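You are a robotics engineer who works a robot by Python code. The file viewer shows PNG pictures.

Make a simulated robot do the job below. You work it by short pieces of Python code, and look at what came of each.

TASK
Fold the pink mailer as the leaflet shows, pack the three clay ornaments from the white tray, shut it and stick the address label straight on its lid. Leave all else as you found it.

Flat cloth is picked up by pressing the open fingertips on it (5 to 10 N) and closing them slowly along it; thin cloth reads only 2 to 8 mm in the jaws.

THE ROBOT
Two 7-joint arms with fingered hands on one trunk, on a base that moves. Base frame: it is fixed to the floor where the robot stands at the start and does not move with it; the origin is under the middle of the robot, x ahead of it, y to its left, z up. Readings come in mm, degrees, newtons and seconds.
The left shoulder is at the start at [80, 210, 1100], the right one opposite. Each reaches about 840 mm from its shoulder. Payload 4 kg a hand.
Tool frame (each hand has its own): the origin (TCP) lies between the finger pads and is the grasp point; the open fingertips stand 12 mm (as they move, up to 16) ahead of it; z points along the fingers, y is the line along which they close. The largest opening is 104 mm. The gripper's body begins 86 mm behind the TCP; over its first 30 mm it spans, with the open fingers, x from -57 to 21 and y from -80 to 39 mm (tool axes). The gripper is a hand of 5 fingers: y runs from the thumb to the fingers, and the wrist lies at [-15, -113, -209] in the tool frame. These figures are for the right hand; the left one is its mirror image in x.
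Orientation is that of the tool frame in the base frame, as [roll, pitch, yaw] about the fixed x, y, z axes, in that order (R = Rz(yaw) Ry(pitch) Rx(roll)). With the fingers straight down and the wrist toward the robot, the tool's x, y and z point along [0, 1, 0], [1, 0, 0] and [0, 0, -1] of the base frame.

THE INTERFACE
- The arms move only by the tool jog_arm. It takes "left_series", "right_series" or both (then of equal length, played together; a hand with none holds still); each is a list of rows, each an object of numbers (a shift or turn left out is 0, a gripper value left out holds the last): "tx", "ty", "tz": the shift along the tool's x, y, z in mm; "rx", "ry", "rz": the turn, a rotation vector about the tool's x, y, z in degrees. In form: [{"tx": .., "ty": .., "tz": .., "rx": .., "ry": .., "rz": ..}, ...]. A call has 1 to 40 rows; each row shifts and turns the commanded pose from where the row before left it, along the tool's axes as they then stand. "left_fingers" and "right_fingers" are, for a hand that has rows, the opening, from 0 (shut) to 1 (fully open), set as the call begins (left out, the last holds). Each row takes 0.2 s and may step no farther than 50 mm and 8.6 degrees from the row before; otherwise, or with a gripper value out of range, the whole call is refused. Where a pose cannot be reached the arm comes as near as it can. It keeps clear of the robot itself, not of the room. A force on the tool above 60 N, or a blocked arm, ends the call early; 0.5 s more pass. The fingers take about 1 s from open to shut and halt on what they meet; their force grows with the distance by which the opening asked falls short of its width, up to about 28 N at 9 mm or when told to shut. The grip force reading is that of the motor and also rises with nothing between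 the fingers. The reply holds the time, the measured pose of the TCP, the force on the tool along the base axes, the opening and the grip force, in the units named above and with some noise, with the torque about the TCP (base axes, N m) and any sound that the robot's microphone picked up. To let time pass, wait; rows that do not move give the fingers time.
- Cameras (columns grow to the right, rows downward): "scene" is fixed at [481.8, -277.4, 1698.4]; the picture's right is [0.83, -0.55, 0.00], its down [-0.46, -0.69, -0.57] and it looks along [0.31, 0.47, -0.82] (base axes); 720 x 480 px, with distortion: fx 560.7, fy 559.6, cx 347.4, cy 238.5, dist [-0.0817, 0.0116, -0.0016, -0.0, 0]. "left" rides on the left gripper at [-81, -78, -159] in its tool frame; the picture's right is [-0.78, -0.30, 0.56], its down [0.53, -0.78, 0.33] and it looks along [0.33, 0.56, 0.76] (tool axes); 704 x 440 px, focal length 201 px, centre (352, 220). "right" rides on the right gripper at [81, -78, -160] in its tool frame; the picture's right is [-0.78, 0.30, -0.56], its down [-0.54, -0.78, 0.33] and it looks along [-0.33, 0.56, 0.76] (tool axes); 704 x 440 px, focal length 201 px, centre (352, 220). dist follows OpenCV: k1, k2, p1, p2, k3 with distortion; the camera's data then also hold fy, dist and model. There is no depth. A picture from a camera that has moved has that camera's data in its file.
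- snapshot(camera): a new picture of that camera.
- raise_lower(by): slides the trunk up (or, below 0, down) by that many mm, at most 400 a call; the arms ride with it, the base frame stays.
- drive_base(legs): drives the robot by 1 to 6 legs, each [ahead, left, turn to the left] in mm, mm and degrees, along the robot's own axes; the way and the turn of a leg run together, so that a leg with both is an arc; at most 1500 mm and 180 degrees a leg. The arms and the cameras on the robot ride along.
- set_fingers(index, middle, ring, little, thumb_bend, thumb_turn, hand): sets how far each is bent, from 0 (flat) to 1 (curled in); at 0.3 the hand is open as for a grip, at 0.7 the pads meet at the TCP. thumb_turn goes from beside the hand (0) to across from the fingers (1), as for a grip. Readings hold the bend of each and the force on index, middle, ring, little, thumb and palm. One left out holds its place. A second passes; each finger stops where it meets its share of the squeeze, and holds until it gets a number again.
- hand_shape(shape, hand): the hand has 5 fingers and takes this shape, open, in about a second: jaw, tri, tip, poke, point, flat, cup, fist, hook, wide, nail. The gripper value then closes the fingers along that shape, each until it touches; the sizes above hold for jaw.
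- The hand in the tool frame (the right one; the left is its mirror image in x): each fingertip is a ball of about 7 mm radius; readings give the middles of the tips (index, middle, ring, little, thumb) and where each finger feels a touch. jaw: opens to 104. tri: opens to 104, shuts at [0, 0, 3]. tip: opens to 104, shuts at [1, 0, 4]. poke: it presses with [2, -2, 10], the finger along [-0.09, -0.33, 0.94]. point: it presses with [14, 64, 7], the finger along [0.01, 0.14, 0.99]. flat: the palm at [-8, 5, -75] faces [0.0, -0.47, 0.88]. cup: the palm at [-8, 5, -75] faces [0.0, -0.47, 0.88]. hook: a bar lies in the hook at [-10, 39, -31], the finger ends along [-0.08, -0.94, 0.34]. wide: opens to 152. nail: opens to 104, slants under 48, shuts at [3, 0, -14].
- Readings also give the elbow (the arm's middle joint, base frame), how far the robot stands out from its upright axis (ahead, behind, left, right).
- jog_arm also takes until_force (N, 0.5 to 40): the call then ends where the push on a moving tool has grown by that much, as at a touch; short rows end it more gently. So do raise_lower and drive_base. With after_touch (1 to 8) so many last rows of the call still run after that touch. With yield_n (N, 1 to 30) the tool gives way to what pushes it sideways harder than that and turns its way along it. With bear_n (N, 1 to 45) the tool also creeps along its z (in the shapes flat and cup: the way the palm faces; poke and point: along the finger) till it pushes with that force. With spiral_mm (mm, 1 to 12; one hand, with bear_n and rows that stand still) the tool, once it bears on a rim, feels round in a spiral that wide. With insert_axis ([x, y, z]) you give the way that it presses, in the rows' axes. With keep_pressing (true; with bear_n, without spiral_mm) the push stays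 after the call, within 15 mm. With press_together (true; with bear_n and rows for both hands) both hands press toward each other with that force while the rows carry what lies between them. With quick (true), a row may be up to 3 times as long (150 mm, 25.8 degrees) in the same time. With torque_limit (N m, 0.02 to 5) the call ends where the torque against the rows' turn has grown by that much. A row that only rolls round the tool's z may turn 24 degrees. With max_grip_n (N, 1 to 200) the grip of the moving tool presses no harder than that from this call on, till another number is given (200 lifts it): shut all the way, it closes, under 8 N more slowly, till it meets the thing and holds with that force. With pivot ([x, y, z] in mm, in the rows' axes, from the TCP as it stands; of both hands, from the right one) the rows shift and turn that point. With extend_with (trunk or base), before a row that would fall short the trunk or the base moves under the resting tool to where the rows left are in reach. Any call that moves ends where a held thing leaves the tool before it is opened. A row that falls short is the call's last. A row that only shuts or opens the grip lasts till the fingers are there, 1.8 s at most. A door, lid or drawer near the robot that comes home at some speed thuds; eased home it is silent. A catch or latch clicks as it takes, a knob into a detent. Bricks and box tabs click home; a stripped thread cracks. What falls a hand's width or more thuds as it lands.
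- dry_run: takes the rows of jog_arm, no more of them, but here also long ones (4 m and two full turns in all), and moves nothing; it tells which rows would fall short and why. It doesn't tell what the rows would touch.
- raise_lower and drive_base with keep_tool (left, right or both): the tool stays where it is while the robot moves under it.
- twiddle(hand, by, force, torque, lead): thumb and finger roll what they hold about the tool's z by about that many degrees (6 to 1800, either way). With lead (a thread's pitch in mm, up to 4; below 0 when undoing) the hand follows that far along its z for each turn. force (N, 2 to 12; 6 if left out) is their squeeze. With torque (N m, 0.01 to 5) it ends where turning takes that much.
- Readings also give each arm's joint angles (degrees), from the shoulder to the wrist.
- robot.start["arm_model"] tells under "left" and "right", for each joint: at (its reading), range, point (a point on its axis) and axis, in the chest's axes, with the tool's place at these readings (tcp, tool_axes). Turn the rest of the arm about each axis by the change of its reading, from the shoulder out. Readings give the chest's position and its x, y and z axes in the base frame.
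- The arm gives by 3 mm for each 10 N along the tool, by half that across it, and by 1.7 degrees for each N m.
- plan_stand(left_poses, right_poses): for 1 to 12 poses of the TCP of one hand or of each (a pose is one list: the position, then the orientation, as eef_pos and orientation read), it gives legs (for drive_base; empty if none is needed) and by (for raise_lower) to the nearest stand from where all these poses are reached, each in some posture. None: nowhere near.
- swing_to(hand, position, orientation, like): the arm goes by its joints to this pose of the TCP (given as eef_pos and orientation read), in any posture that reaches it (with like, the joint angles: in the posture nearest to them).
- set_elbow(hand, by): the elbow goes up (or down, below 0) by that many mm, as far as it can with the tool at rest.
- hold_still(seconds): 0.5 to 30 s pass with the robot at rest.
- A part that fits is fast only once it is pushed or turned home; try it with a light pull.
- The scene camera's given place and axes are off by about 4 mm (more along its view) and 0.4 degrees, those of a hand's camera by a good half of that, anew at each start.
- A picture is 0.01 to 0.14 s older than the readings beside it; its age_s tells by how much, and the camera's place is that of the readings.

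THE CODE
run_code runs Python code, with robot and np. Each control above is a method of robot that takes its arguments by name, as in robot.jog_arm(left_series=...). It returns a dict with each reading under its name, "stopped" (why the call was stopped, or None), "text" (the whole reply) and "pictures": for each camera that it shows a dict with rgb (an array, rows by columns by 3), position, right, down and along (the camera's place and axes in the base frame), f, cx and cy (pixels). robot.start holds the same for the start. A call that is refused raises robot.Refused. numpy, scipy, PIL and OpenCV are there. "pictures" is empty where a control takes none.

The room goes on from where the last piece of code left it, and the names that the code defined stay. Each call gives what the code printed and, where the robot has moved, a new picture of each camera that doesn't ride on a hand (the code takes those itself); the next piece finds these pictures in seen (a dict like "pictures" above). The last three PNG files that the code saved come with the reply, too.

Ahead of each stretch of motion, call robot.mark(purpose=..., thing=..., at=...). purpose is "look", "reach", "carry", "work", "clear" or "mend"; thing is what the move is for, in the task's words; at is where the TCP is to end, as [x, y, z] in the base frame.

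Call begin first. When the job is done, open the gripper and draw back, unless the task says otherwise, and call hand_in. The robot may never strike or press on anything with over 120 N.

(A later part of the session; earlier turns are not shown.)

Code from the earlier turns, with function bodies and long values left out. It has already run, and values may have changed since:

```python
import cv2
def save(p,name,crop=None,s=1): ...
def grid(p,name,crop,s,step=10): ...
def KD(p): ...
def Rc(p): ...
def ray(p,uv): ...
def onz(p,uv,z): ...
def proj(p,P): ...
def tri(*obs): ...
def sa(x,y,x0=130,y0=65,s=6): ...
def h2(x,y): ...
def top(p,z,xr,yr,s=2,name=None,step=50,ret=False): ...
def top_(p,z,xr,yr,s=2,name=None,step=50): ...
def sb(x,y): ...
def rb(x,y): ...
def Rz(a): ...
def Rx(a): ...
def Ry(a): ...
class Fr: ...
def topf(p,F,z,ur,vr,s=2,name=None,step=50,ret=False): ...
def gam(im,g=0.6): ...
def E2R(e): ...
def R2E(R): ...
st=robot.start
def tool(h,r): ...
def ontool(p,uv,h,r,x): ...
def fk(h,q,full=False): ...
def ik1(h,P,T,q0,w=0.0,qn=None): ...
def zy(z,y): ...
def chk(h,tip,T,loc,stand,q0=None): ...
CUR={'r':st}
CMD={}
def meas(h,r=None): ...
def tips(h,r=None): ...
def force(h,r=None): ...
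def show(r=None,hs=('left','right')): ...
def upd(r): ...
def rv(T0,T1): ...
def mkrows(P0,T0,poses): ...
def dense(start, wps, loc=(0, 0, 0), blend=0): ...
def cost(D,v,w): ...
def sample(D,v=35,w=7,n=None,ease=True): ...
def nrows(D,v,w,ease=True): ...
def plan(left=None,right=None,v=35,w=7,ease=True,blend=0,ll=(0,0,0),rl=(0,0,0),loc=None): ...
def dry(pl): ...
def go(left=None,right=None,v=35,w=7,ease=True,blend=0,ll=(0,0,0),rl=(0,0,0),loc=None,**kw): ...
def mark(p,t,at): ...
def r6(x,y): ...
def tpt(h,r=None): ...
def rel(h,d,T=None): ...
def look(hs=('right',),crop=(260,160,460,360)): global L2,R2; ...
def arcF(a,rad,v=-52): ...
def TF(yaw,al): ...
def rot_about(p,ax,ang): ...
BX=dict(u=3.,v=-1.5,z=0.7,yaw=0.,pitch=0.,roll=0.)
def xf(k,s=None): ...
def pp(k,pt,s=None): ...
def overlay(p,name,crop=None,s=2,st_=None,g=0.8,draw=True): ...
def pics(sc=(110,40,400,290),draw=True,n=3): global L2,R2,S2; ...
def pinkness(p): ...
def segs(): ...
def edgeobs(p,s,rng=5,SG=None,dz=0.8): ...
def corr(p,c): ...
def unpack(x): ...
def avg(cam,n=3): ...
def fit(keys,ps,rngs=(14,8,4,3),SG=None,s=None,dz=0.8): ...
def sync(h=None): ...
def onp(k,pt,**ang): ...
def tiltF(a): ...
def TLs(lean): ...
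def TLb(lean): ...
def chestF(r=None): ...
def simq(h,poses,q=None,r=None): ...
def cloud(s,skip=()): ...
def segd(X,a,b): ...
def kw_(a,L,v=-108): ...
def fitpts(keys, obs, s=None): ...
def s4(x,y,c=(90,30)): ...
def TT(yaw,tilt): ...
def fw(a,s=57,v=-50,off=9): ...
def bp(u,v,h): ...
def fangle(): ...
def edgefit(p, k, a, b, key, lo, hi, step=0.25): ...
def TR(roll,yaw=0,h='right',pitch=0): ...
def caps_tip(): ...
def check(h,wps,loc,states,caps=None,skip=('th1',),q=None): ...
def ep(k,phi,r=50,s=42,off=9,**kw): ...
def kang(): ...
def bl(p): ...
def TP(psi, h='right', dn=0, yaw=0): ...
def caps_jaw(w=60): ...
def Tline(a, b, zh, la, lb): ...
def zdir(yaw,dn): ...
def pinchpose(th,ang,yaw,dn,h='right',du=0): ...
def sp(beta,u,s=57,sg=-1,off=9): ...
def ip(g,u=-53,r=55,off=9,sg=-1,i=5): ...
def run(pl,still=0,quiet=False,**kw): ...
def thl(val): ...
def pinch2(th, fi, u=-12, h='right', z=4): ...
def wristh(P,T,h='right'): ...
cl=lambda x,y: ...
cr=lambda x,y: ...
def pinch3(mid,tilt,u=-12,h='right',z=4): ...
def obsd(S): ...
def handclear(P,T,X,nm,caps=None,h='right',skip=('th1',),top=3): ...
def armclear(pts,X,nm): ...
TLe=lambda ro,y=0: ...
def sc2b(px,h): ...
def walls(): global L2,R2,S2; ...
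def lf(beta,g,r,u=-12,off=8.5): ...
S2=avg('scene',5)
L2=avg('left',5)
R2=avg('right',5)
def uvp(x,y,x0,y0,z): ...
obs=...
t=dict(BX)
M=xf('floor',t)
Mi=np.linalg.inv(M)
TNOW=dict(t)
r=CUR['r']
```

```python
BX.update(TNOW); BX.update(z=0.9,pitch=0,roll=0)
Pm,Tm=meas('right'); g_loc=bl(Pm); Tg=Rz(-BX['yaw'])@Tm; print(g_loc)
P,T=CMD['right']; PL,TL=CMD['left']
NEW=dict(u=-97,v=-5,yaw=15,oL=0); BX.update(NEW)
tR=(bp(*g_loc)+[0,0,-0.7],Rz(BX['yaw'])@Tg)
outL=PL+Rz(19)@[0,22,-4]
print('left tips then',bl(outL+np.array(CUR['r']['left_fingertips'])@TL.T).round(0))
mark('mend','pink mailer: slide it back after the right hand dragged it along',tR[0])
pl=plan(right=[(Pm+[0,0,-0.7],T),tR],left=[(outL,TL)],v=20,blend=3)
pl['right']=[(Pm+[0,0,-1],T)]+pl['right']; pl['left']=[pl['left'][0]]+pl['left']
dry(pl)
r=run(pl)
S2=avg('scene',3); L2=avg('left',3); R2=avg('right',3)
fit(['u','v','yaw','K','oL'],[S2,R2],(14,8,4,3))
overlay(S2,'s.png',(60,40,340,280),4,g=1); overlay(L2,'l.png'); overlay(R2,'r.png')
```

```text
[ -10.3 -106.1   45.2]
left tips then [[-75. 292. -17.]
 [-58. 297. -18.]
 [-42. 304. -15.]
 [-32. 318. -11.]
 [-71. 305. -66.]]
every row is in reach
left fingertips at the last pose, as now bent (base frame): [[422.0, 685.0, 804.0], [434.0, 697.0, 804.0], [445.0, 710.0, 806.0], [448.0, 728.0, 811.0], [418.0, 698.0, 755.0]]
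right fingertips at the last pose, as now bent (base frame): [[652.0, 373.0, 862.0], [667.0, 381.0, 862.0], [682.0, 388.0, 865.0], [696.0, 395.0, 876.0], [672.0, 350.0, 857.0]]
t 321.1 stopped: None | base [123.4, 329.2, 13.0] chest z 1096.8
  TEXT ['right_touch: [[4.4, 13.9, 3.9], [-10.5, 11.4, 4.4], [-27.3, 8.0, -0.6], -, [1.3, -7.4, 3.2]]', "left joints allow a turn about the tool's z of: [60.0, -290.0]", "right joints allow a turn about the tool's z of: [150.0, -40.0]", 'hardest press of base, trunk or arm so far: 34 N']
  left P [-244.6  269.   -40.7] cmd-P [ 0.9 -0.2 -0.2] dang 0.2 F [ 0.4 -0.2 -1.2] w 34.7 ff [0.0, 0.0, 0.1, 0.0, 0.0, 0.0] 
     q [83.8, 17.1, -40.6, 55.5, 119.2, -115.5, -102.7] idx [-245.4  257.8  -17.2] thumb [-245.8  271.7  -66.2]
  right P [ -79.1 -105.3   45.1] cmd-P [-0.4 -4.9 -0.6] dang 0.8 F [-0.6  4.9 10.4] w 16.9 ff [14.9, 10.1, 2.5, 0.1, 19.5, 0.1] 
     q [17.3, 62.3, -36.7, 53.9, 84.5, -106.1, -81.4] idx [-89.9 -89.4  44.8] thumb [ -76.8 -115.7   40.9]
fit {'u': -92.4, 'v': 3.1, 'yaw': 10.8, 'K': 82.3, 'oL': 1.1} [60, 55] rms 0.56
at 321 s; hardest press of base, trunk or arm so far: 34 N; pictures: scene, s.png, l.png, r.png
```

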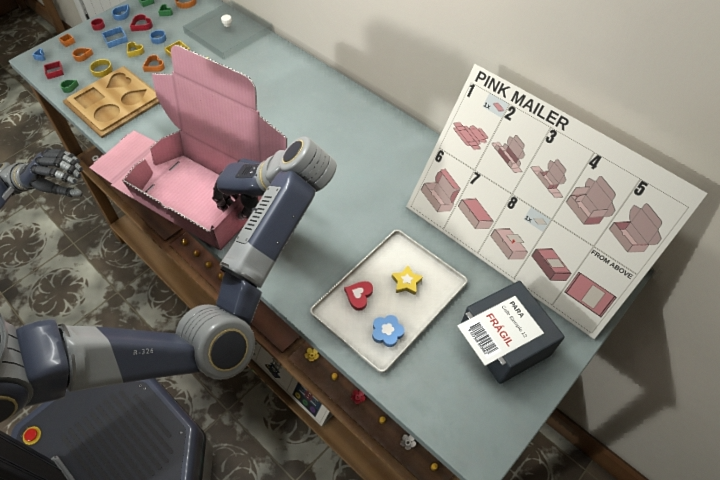

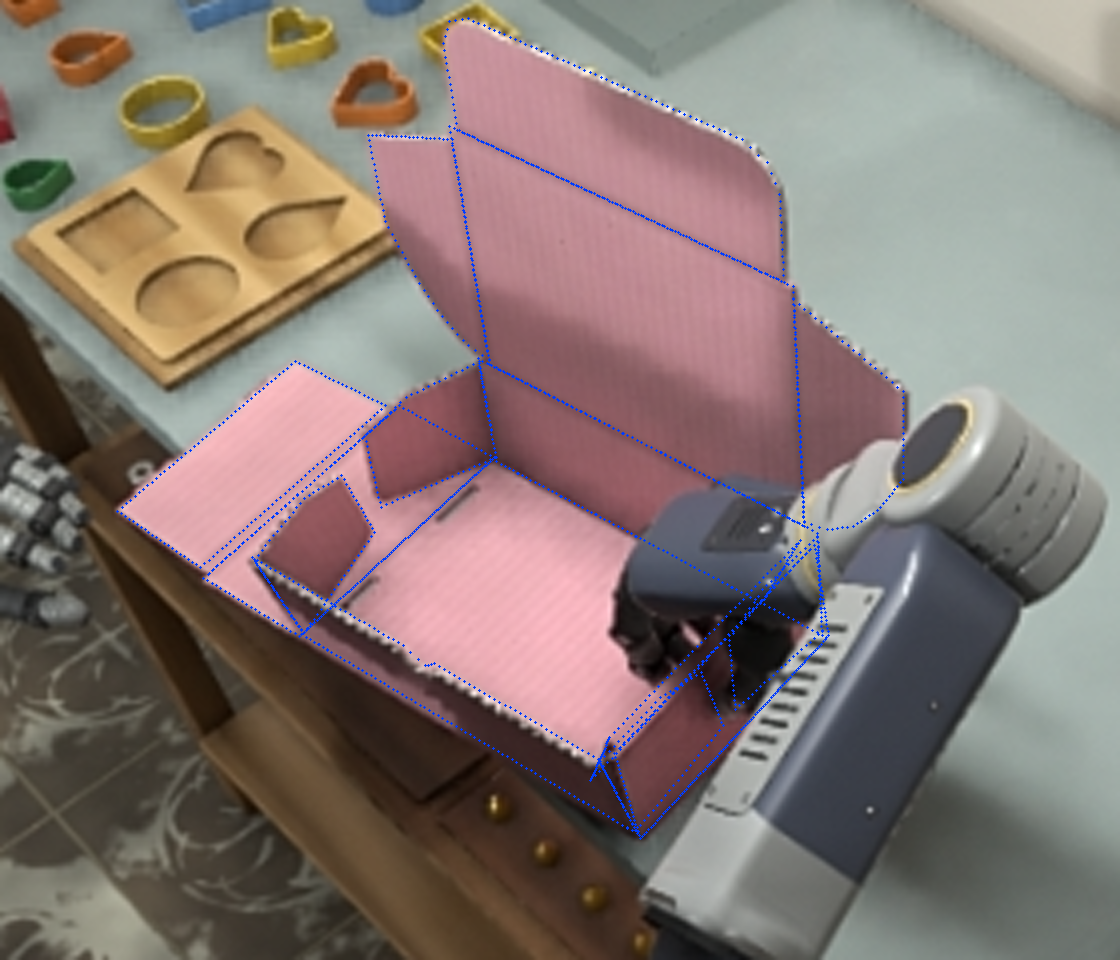

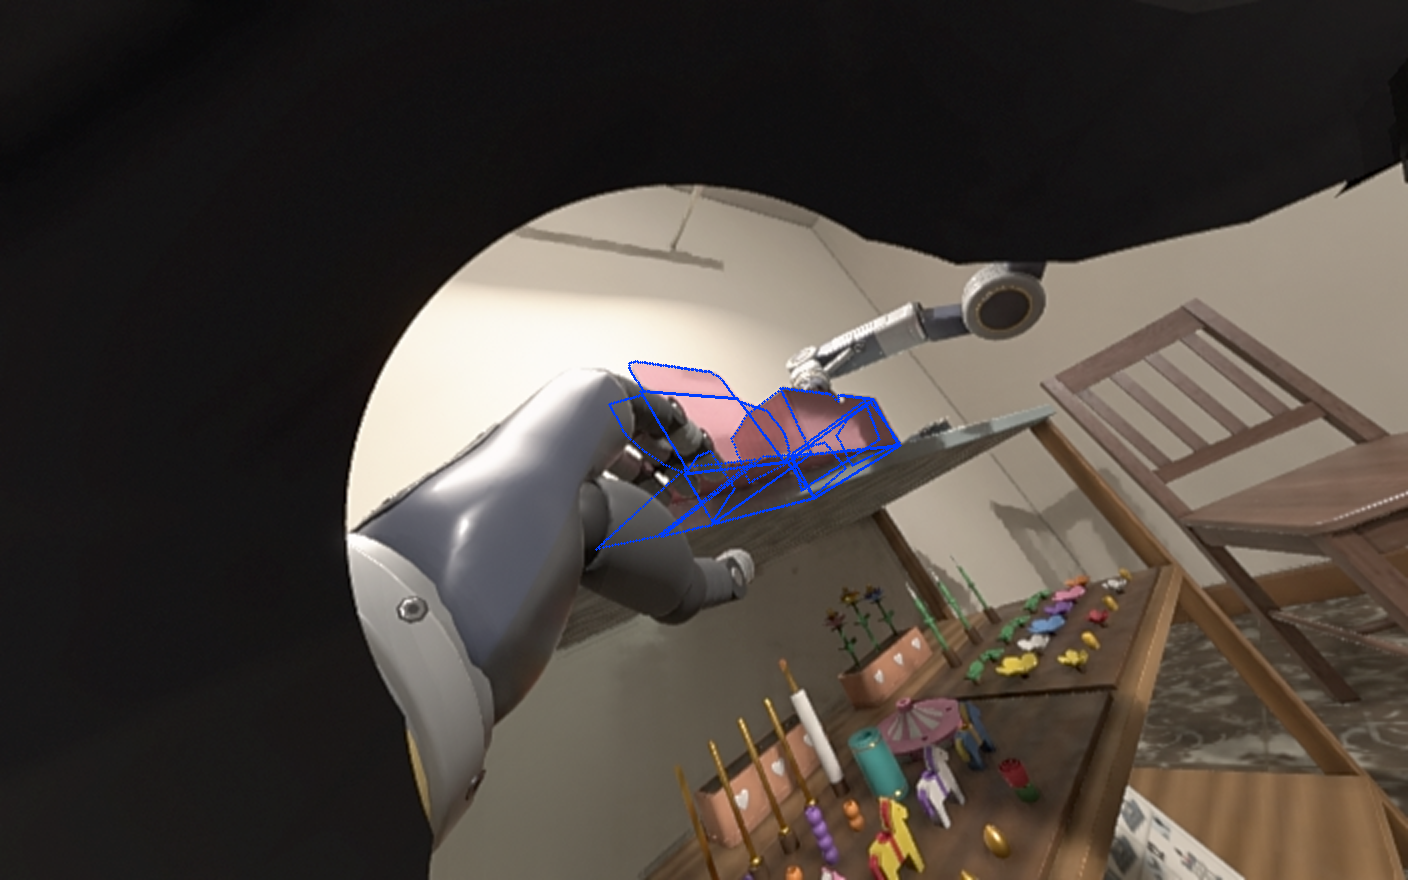

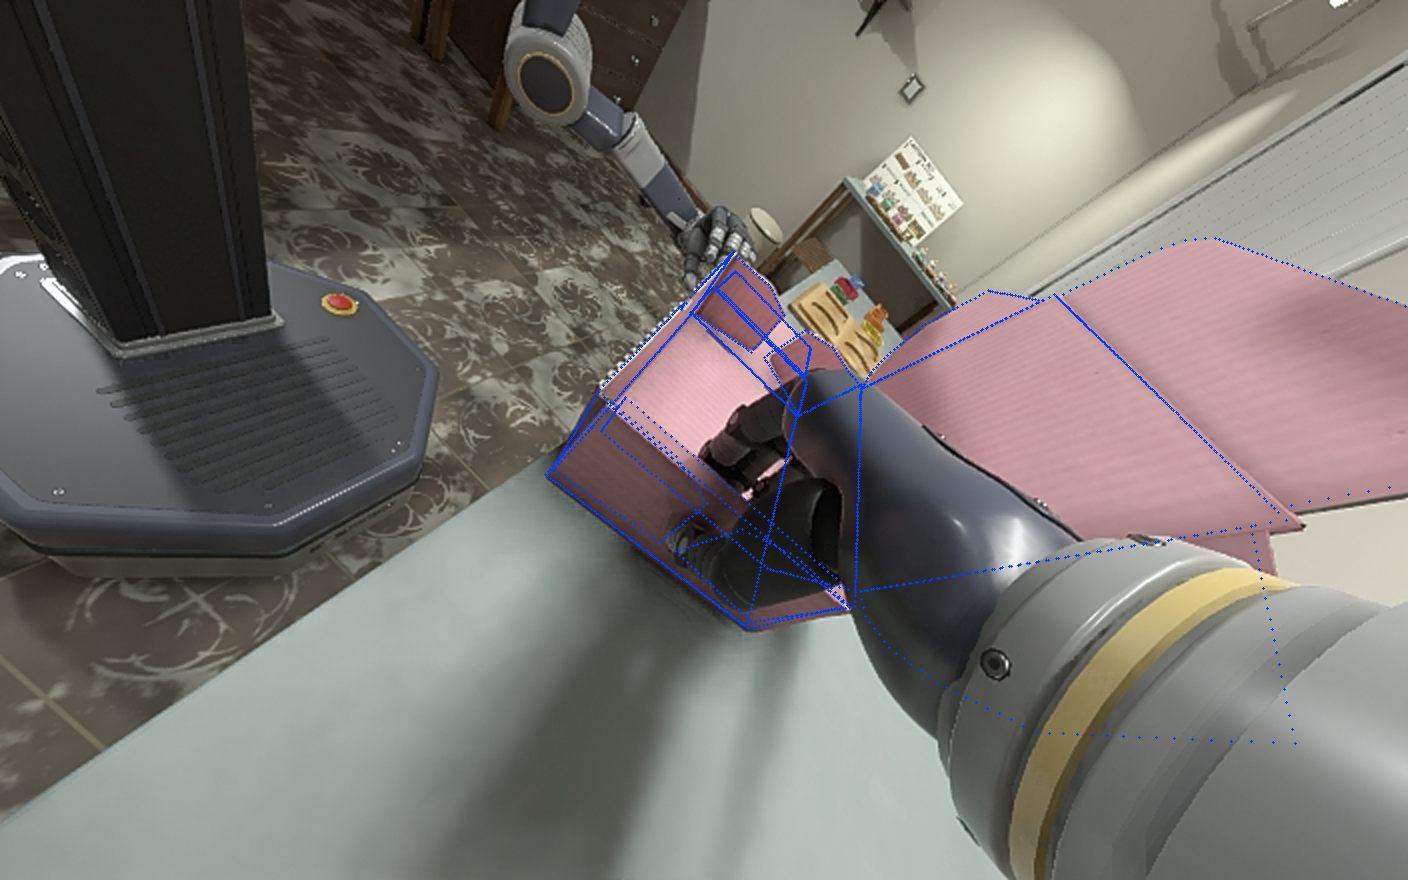

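```python
Pm,Tm=meas('right'); P,T=CMD['right']
tR=(P+[0,3.5,2.8],Rz(6.5)@T)
piv=Pm.copy(); c=np.array([BX['u'],BX['v'],0]); c2=piv+Rz(5.5)@(c-piv); BX.update(u=c2[0],v=c2[1],yaw=BX['yaw']+5.5); print(c2)
Te=TLe(72)@Rz(-1); PL,TL=CMD['left']
WL=[(PL+[4,-6,85],TL),(bp(-25,175,112),TLe(72)@Rz(-35)),(bp(0,112,92),Te)]
check('left',WL,(0,0,0),[{}]*3,caps=caps_jaw(26),skip=())
mark('mend','pink mailer: hold the front and back walls upright again by the left ears',WL[-1][0])
pl=plan(left=WL,right=[(P+[0,2,2.8],T),tR],v=32,w=7.5,blend=25)
pl['right']=plan(right=[(P+[0,2,2.8],T),tR],v=3,w=1.2)['right']; n=len(pl['left']); pl['right']=([pl['right'][0]]*0+pl['right']+[pl['right'][-1]]*n)[:n]
dry(pl); print(n)
```

```text
[-102.8    1.3    0. ]
[-240.  263.   44.] [  87.   15.  -41.   75.  124. -109.  -86.] e0 | th1-iL 27 th2-iL 47 ix1-iL 59 | wr-tab 103, wh-tab 119
[-176.  162.  112.] [ 74.  24. -50. 124.  61. -91.  80.] e0 | mi1-eKL 50 ix1-eKL 52 ri1-eFL 56 | wr-iL 143, wr-mould 159
[-134.  109.   92.] [ 74.   6. -57. 117.  60. -66.  33.] e0 | ri1-eKL -5 li1-eKL 4 ri2-eKL 5 | wr-iL 72, wh-iL 94
every row is in reach
left fingertips at the last pose, as now bent (base frame): [[588.0, 572.0, 918.0], [586.0, 576.0, 902.0], [581.0, 584.0, 887.0], [575.0, 599.0, 877.0], [542.0, 549.0, 914.0]]
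right fingertips at the last pose, as now bent (base frame): [[649.0, 377.0, 865.0], [664.0, 386.0, 865.0], [679.0, 393.0, 868.0], [691.0, 402.0, 879.0], [670.0, 356.0, 861.0]]
24
at 321 s; hardest press of base, trunk or arm so far: 34 N; pictures: scene
```

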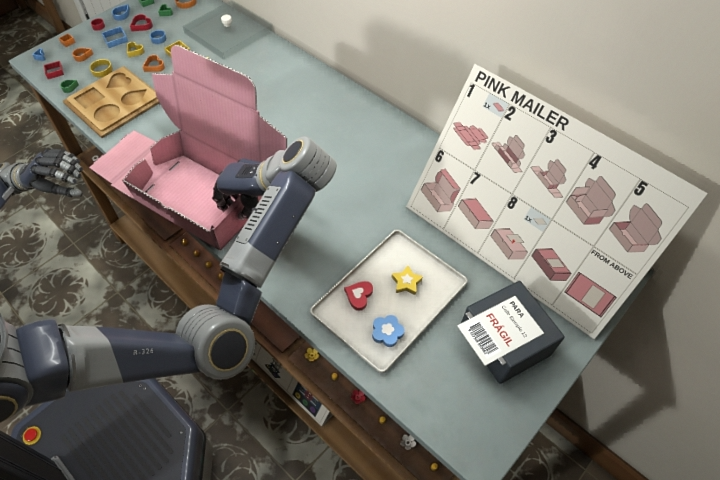

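```python
def slerp(A,Bm,f): return A@cv2.Rodrigues(np.radians(rv(A,Bm))*f)[0]
WL=[(PL+[4,-6,85],slerp(TL,Te,0.15)),(bp(-25,185,110),slerp(TL,Te,0.65)),(bp(0,128,112),Te)]
check('left',WL,(0,0,0),[{}]*3,caps=caps_jaw(26),skip=())
mark('mend','pink mailer: hold the front and back walls upright again by the left ears',WL[-1][0])
pl=plan(left=WL,v=32,w=7.5,blend=25); n=len(pl['left'])
pr=plan(right=[(P+[0,2,2.8],T),tR],v=3,w=1.2)['right']; pl['right']=(pr+[pr[-1]]*n)[:n]
r=run(pl,quiet=True)
if not r['stopped']: r=upd(robot.set_fingers(hand='left',index=0.49,middle=0.95,ring=0.97,little=0.98,thumb_bend=0.5,thumb_turn=0.97))
show(r); print(r['left_bend'],r['left_fingertips'])
S2=avg('scene',3); L2=avg('left',3); R2=avg('right',3)
fit(['u','v','yaw','K'],[S2,L2,R2],(14,8,4,3))
print('F',edgefit(L2,'F',(-140.5,20,0),(-140.5,100,0),'F',75,95),edgefit(R2,'F',(-140.5,-100,0),(-140.5,-20,0),'F',75,95))
overlay(S2,'s.png',(60,40,340,280),4,g=1); overlay(L2,'l.png'); overlay(R2,'r.png',(240,100,480,340),5)
```

```text
[-240.  263.   44.] [  92.   11.  -41.   80.  118. -105.  -72.] e0 | th1-iL 27 th2-iL 47 mi1-iL 57 | wr-tab 116, wh-tab 139
[-179.  172.  110.] [ 88.  -1. -47. 113.  87. -78. -13.] e0 | th1-eFL 61 ri1-eKL 63 mi1-eKL 65 | wr-iL 90, wr-mould 118
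[-139.  124.  112.] [ 75.  11. -56. 118.  63. -67.  37.] e0 | ri1-eKL 13 li1-eKL 21 mi1-eKL 25 | wr-iL 94, wr-mould 115
t 325.8 stopped: None | base [123.4, 329.2, 13.0] chest z 1096.8
  TEXT ['right_touch: [[6.0, 14.7, 3.8], [-10.0, 9.5, 3.4], [-25.9, 6.8, 2.1], -, [0.9, -8.0, 2.9]]', 'hardest press of base, trunk or arm so far: 34 N']
  left P [-137.2  123.3  111.5] cmd-P [-1.4  0.9  0.5] dang 0.2 F [-0.6 -0.1  0.3] w 53.3 ff [0.0, 0.1, 0.0, 0.1, 0.0, 0.0] 
     q [69.8, 9.4, -49.5, 118.8, 62.3, -69.3, 36.5] idx [-103.5  128.   115.8] thumb [-168.3  110.1  114.8]
  right P [ -78.9 -106.9   46.5] cmd-P [-0.6  0.2  0.8] dang 0.7 F [-0.5 -0.4  3.8] w 16.6 ff [13.8, 7.7, 1.4, 0.0, 22.0, 0.0] 
     q [15.1, 65.0, -37.1, 48.7, 85.1, -109.3, -86.6] idx [-91.2 -94.9  47.1] thumb [ -76.1 -118.6   42.1]
[0.49, 0.82, 0.8, 0.79, 0.55, 0.98] [[-6.3, 33.6, 3.3], [10.0, -12.8, -18.8], [25.0, -13.7, -20.1], [36.2, -9.9, -25.6], [-3.7, -33.6, 2.7]]
fit {'u': -96.9, 'v': -0.6, 'yaw': 13.7, 'K': 82.2} [52, 8, 51] rms 0.76
F (np.float64(10.746928013103227), np.float64(82.5)) (np.float64(1.0057231951718935), np.float64(82.5))
at 326 s; hardest press of base, trunk or arm so far: 34 N; pictures: scene, s.png, l.png, r.png
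```

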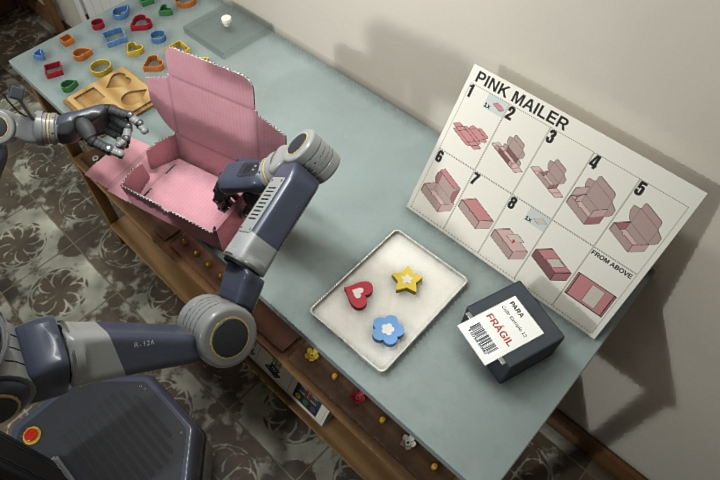

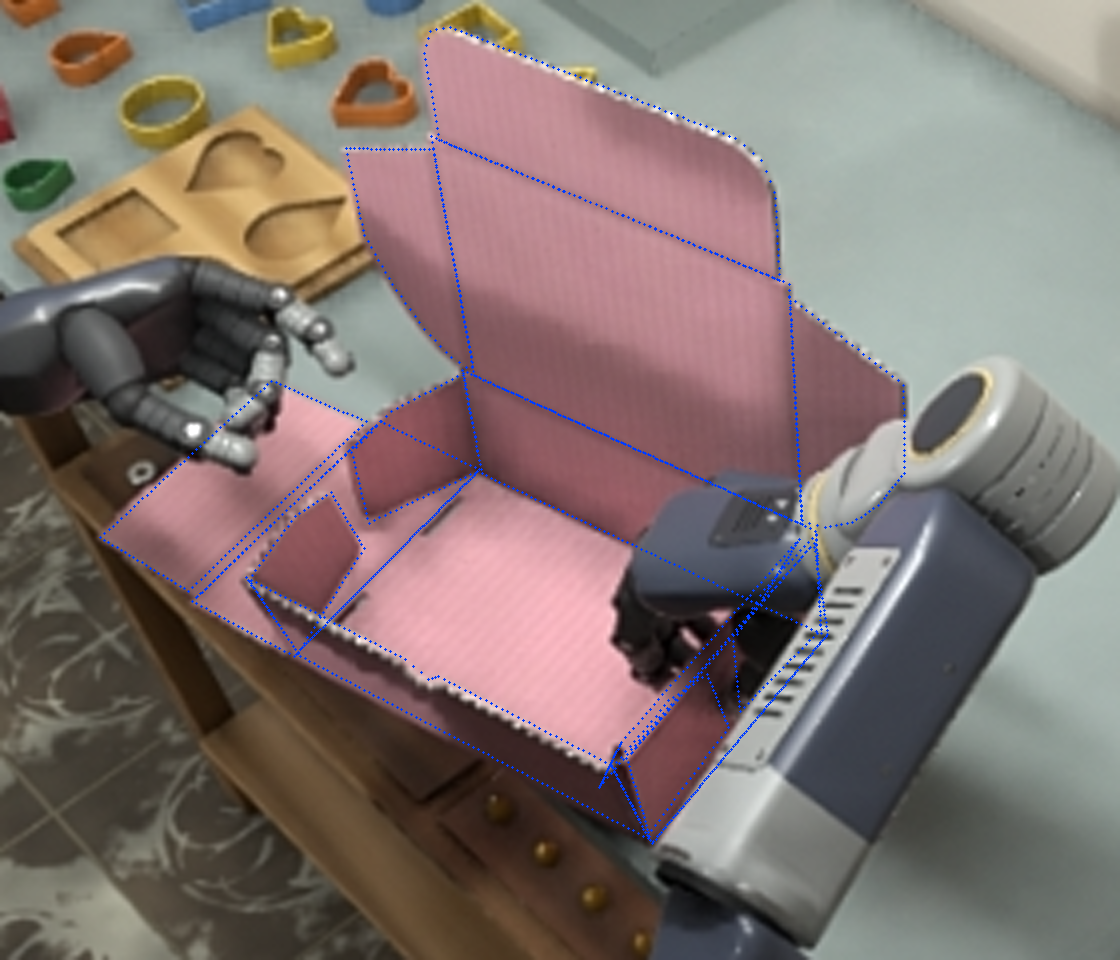

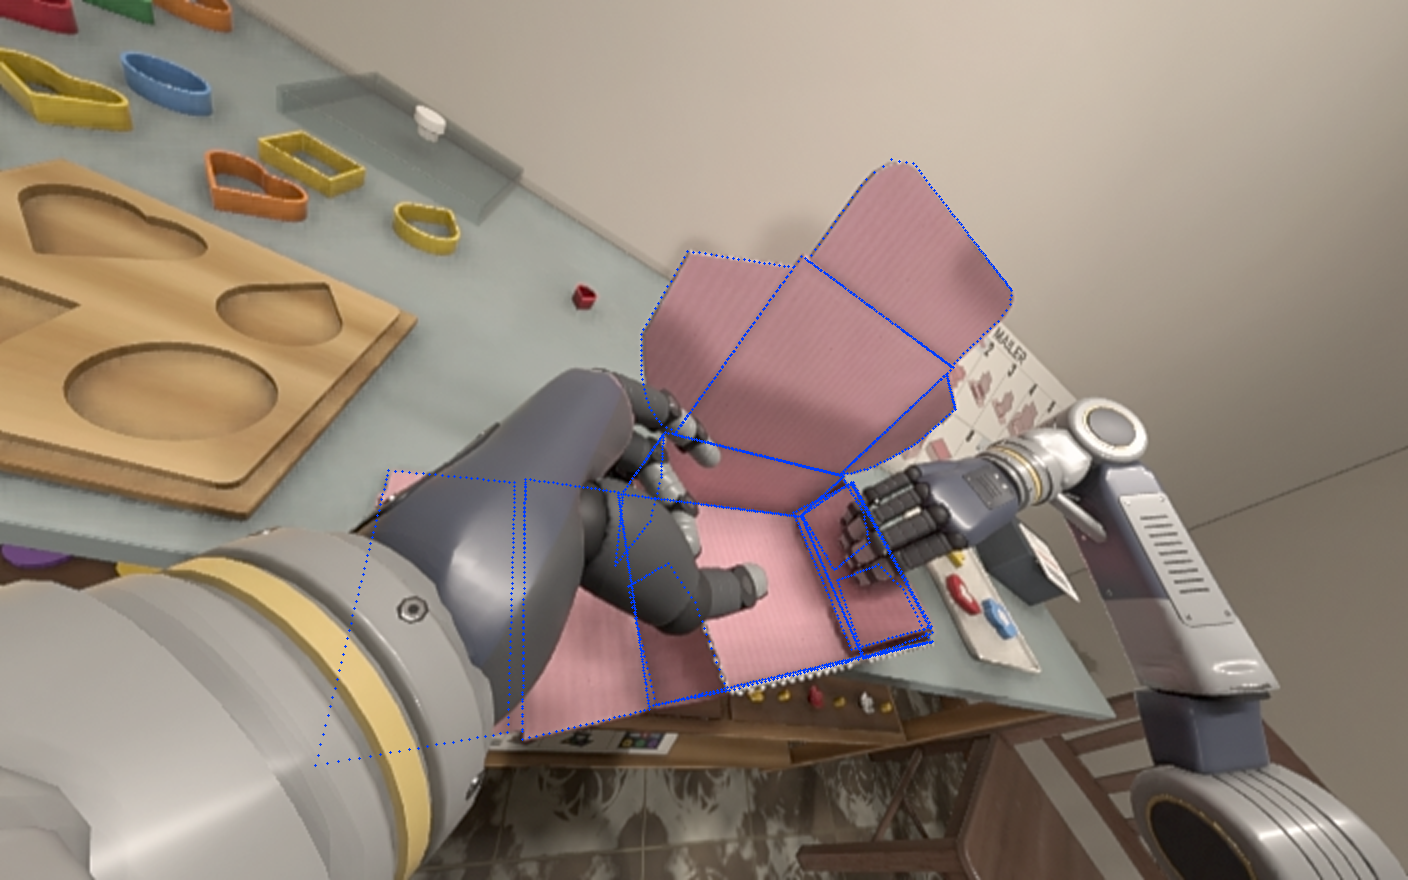

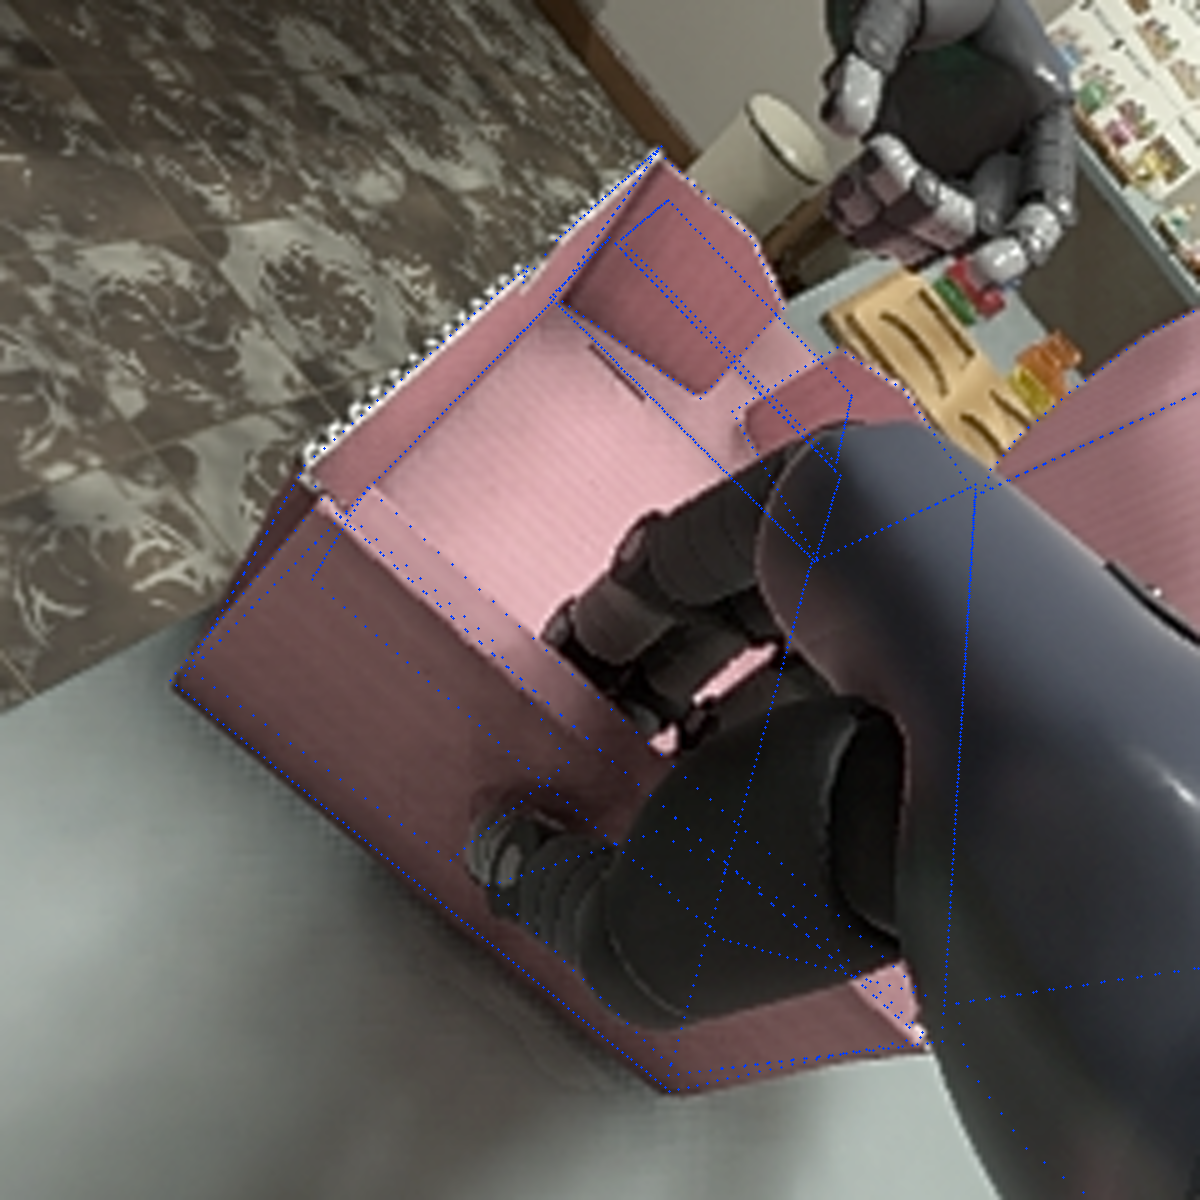

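```python
BX['F']=82.5; Te=TLe(72)@Rz(-1)
def snd(r):
    known=set(st.keys())|{'left_touch','right_touch','left_mean force','right_mean force','hardest press of base, trunk or arm so far','left_still pressing with','right_still pressing with'}
    x=[l for l in r['text'].split('\n') if l.split(':')[0] not in known and 'joints allow' not in l]
    if x: print('  >>',x)
mark('work','pink mailer: draw the front and back walls upright by their ears',bp(2,104,58))
pl=plan(left=[(bp(2,108,92),Te),(bp(2,104,75),Te)],v=22,blend=8); pl['right']=[CMD['right']]*len(pl['left'])
r=run(pl,max_grip_n=3,quiet=True); snd(r); print(r['left_bend'],r['left_fingertips'],r['left_finger forces'],r['right_finger forces'],r['right_width'])
if not r['stopped']:
    r=go(left=[(bp(2,104,59),Te)],v=10,until_force=15)
print(bl(tips('left')).round(1)); print(bl(tips('right')).round(1),r['right_finger forces'],r['right_width'])
```

```text
[0.49, 0.86, 0.85, 0.85, 0.5, 0.98] [[-6.3, 33.6, 3.3], [8.9, -19.3, -29.7], [23.7, -21.1, -31.2], [34.3, -17.8, -35.1], [-3.7, -33.6, 2.7]] [0.0, 0.0, 0.0, 0.1, 0.1, 0.0] [2.4, 2.2, 0.3, 0.0, 2.9, 0.1] 20.8
t 328.4 stopped: None | base [123.4, 329.2, 13.0] chest z 1097.4
  TEXT ['left_touch: [[-2.8, 40.9, -12.3], [7.9, 0.8, -16.5], -, -, [1.2, -43.0, -14.4]]', 'right_touch: [[6.5, 13.8, 4.0], [-10.3, 10.4, 4.1], [-27.1, 6.8, 0.7], -, [-1.5, -8.9, 3.7]]', "left joints allow a turn about the tool's z of: [180.0, -150.0]", 'hardest press of base, trunk or arm so far: 34 N']
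  left P [-120.   100.7   62.1] cmd-P [ 0.5  0.2 -3.1] dang 0.3 F [0.9 0.1 9.9] w 52.2 ff [5.7, 0.5, 0.0, 0.0, 4.5, 0.0] 
     q [69.4, 5.6, -54.0, 110.3, 62.8, -63.1, 26.3] idx [-85.2 101.3  68. ] thumb [-150.9   87.3   69.1]
[[ 35.5  96.2  68. ]
 [-16.6 137.4  63.6]
 [-18.8 139.5  48.6]
 [-19.  151.2  44. ]
 [-31.7  98.2  69.1]]
[[ -17.9  -90.9   46.9]
 [  -1.5  -88.4   45.4]
 [  17.9  -88.5   49.2]
 [  31.3  -86.9   61.2]
 [  -5.2 -121.3   40.6]] [2.4, 1.7, 0.4, 0.0, 2.9, 0.1] 19.0
at 328 s; hardest press of base, trunk or arm so far: 34 N; pictures: scene
```

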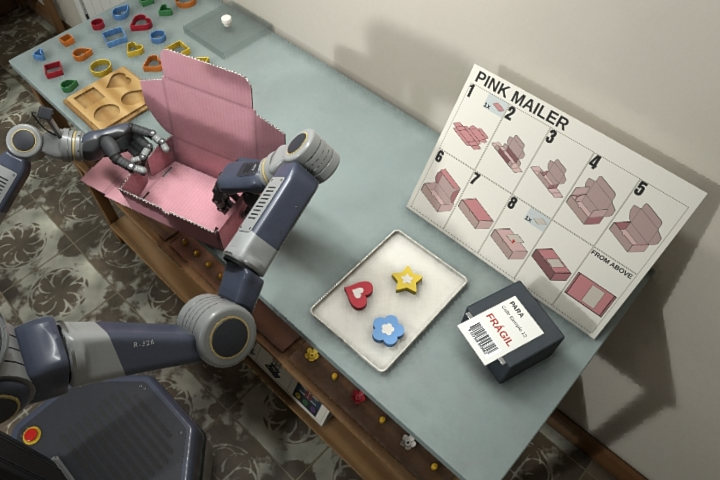

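```python
P,T=CMD['left']
r=go(left=[(P+[0,0,-3],T)],v=15,quiet=True); snd(r)
r=upd(robot.set_fingers(hand='left',thumb_bend=0.6,index=0.565,middle=0.98,ring=0.98,little=0.98)); snd(r)
show(r); print(r['left_bend'],r['left_fingertips'])
S2=avg('scene',3); L2=avg('left',3); R2=avg('right',3)
BX.update(K=88,F=88)
fit(['K'],[S2,L2,R2],(14,8,4,3)); fit(['u','v','yaw','K'],[S2,L2,R2],(4,3))
print('F',edgefit(L2,'F',(-140.5,20,0),(-140.5,100,0),'F',80,95),edgefit(R2,'F',(-140.5,-100,0),(-140.5,-20,0),'F',80,95))
overlay(S2,'s.png',(60,40,340,280),4,g=1); overlay(L2,'l.png',(280,150,560,400),4); overlay(R2,'r.png',(240,100,480,340),5)
```

```text
t 329.9 stopped: None | base [123.4, 329.2, 13.0] chest z 1097.3
  TEXT ['left_touch: [[-5.5, 40.9, -12.6], -, -, -, [-1.1, -44.0, -14.3]]', 'right_touch: [[5.9, 13.2, 5.4], [-10.1, 10.8, 5.1], -, -, [-0.2, -8.6, 4.0]]', 'hardest press of base, trunk or arm so far: 34 N']
  left P [-118.9  101.7   59.5] cmd-P [-0.6 -0.8 -3.5] dang 0.4 F [-0.8  1.1 10.9] w 52.4 ff [6.2, 0.0, 0.0, 0.1, 4.8, 0.1] 
     q [69.5, 5.3, -53.9, 110.1, 62.9, -63.0, 25.6] idx [-84.  103.1  67.5] thumb [-149.4   87.5   69.6]
  right P [ -79.3 -106.5   46.3] cmd-P [-0.2 -0.2  1. ] dang 0.6 F [-0.1  1.4  3.6] w 20.4 ff [2.0, 1.8, 0.4, 0.1, 2.4, 0.0] 
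     q [15.0, 65.1, -37.2, 48.3, 85.1, -109.3, -87.0] idx [-91.7 -92.7  45.9] thumb [ -73.1 -120.6   41. ]
[0.49, 0.89, 0.86, 0.88, 0.51, 0.94] [[-10.3, 34.1, 4.3], [9.3, -20.1, -35.4], [22.4, -20.5, -31.8], [31.6, -19.7, -42.0], [-11.1, -33.2, 2.9]]
fit {'K': 83.0} [39, 4, 20] rms 1.22
fit {'u': -103.0, 'v': -2.2, 'yaw': 16.5, 'K': 81.7} [43, 1, 29] rms 0.85
F (np.float64(8.449007807106907), np.float64(86.0)) (np.float64(0.8700401457330788), np.float64(84.5))
at 330 s; hardest press of base, trunk or arm so far: 34 N; pictures: scene, s.png, l.png, r.png
```

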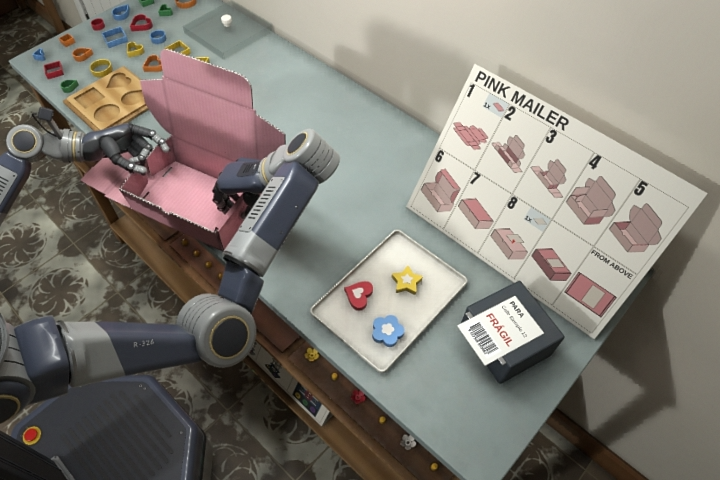

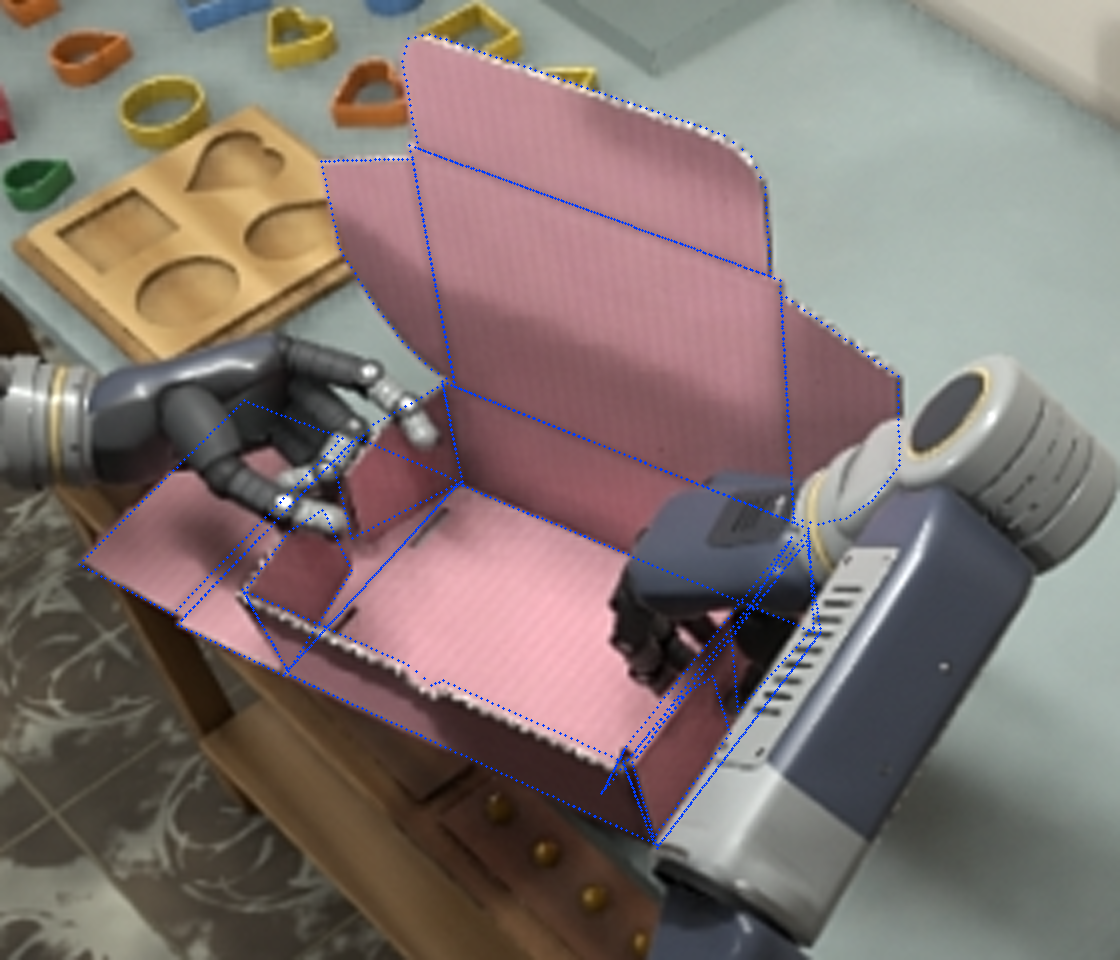

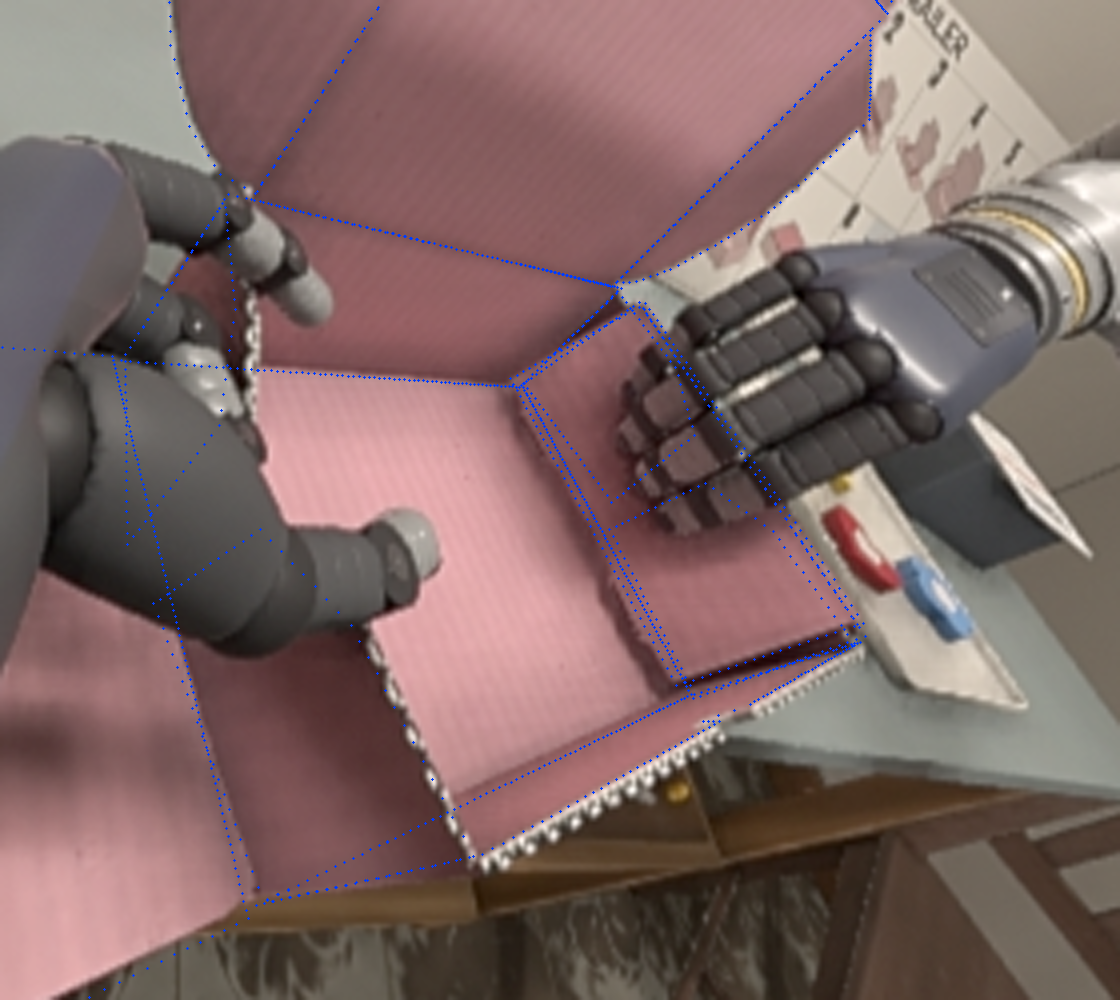

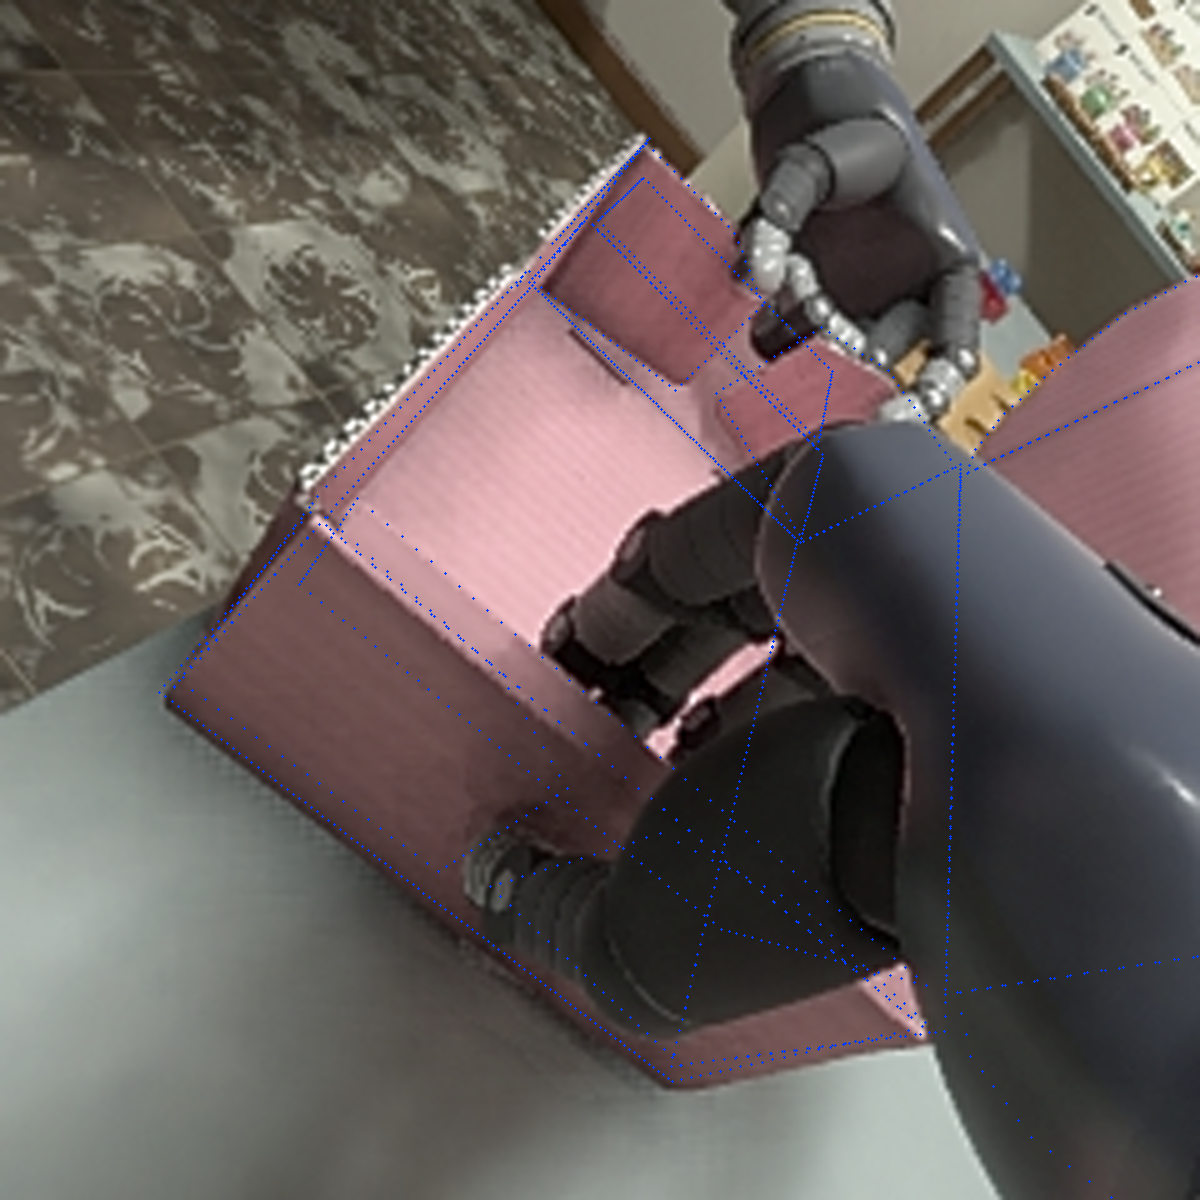

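```python
BX['F']=83
print(bl(tips('left')).round(1))
r=upd(robot.set_fingers(hand='left',thumb_bend=0.6)); snd(r); print(r['left_bend'],r['left_finger forces'],r['right_width'])
P,T=CMD['left']
r=go(left=[(P+[0,0,-2.5],T)],v=15,quiet=True); snd(r)
r=upd(robot.set_fingers(hand='left',index=0.57)); snd(r)
show(r); print(r['left_bend'],r['left_fingertips'])
S2=avg('scene',3); L2=avg('left',3); R2=avg('right',3)
BX.update(K=87,F=88)
fit(['K'],[S2,L2,R2],(14,8,4,3))
print('F',edgefit(L2,'F',(-140.5,20,0),(-140.5,100,0),'F',80,95),edgefit(R2,'F',(-140.5,-100,0),(-140.5,-20,0),'F',80,95))
overlay(S2,'s.png',(60,40,340,280),4,g=1); overlay(L2,'l.png',(280,150,560,400),4); overlay(R2,'r.png',(240,100,480,340),5)
```

```text
[[ 48.2  95.5  67.5]
 [ -4.4 141.4  61.8]
 [ -4.9 142.   48.2]
 [ -3.7 154.5  42.6]
 [-19.   99.2  69.6]]
[0.49, 0.89, 0.86, 0.88, 0.51, 0.94] [6.3, 0.2, 0.0, 0.1, 4.6, 0.0] 20.4
t 332.1 stopped: None | base [123.4, 329.2, 13.0] chest z 1097.3
  TEXT ['left_touch: [[-8.1, 41.4, -14.2], -, -, -, [-3.1, -43.0, -14.1]]', 'right_touch: [[6.7, 13.7, 5.1], [-9.7, 9.8, 4.4], -, -, [0.4, -8.4, 4.0]]', 'hardest press of base, trunk or arm so far: 34 N']
  left P [-119.8  102.4   58.9] cmd-P [ 0.3 -1.5 -5.4] dang 0.5 F [ 1.4  1.9 11.9] w 51.4 ff [6.8, 0.0, 0.1, 0.0, 5.8, 0.0] 
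     q [69.6, 4.8, -53.7, 109.9, 62.9, -63.1, 24.9] idx [-85.7 103.5  68.6] thumb [-148.2   87.1   70.7]
  right P [ -79.  -106.4   45.5] cmd-P [-0.5 -0.2  1.8] dang 0.6 F [0.7 0.7 3.5] w 20.4 ff [1.8, 1.7, 0.3, 0.0, 2.4, 0.0] 
     q [15.0, 65.1, -37.2, 48.3, 85.1, -109.3, -87.0] idx [-91.4 -92.6  45.1] thumb [ -72.9 -120.5   40.2]
[0.49, 0.89, 0.87, 0.88, 0.52, 0.93] [[-11.9, 33.2, 3.9], [9.0, -20.3, -36.3], [22.9, -24.3, -34.8], [30.8, -19.7, -43.5], [-13.3, -31.5, 3.8]]
fit {'K': 81.7} [45, 8, 59] rms 1.24
F (np.float64(8.453695313560903), np.float64(85.5)) (np.float64(0.6938700801002405), np.float64(84.5))
at 332 s; hardest press of base, trunk or arm so far: 34 N; pictures: scene, s.png, l.png, r.png
```

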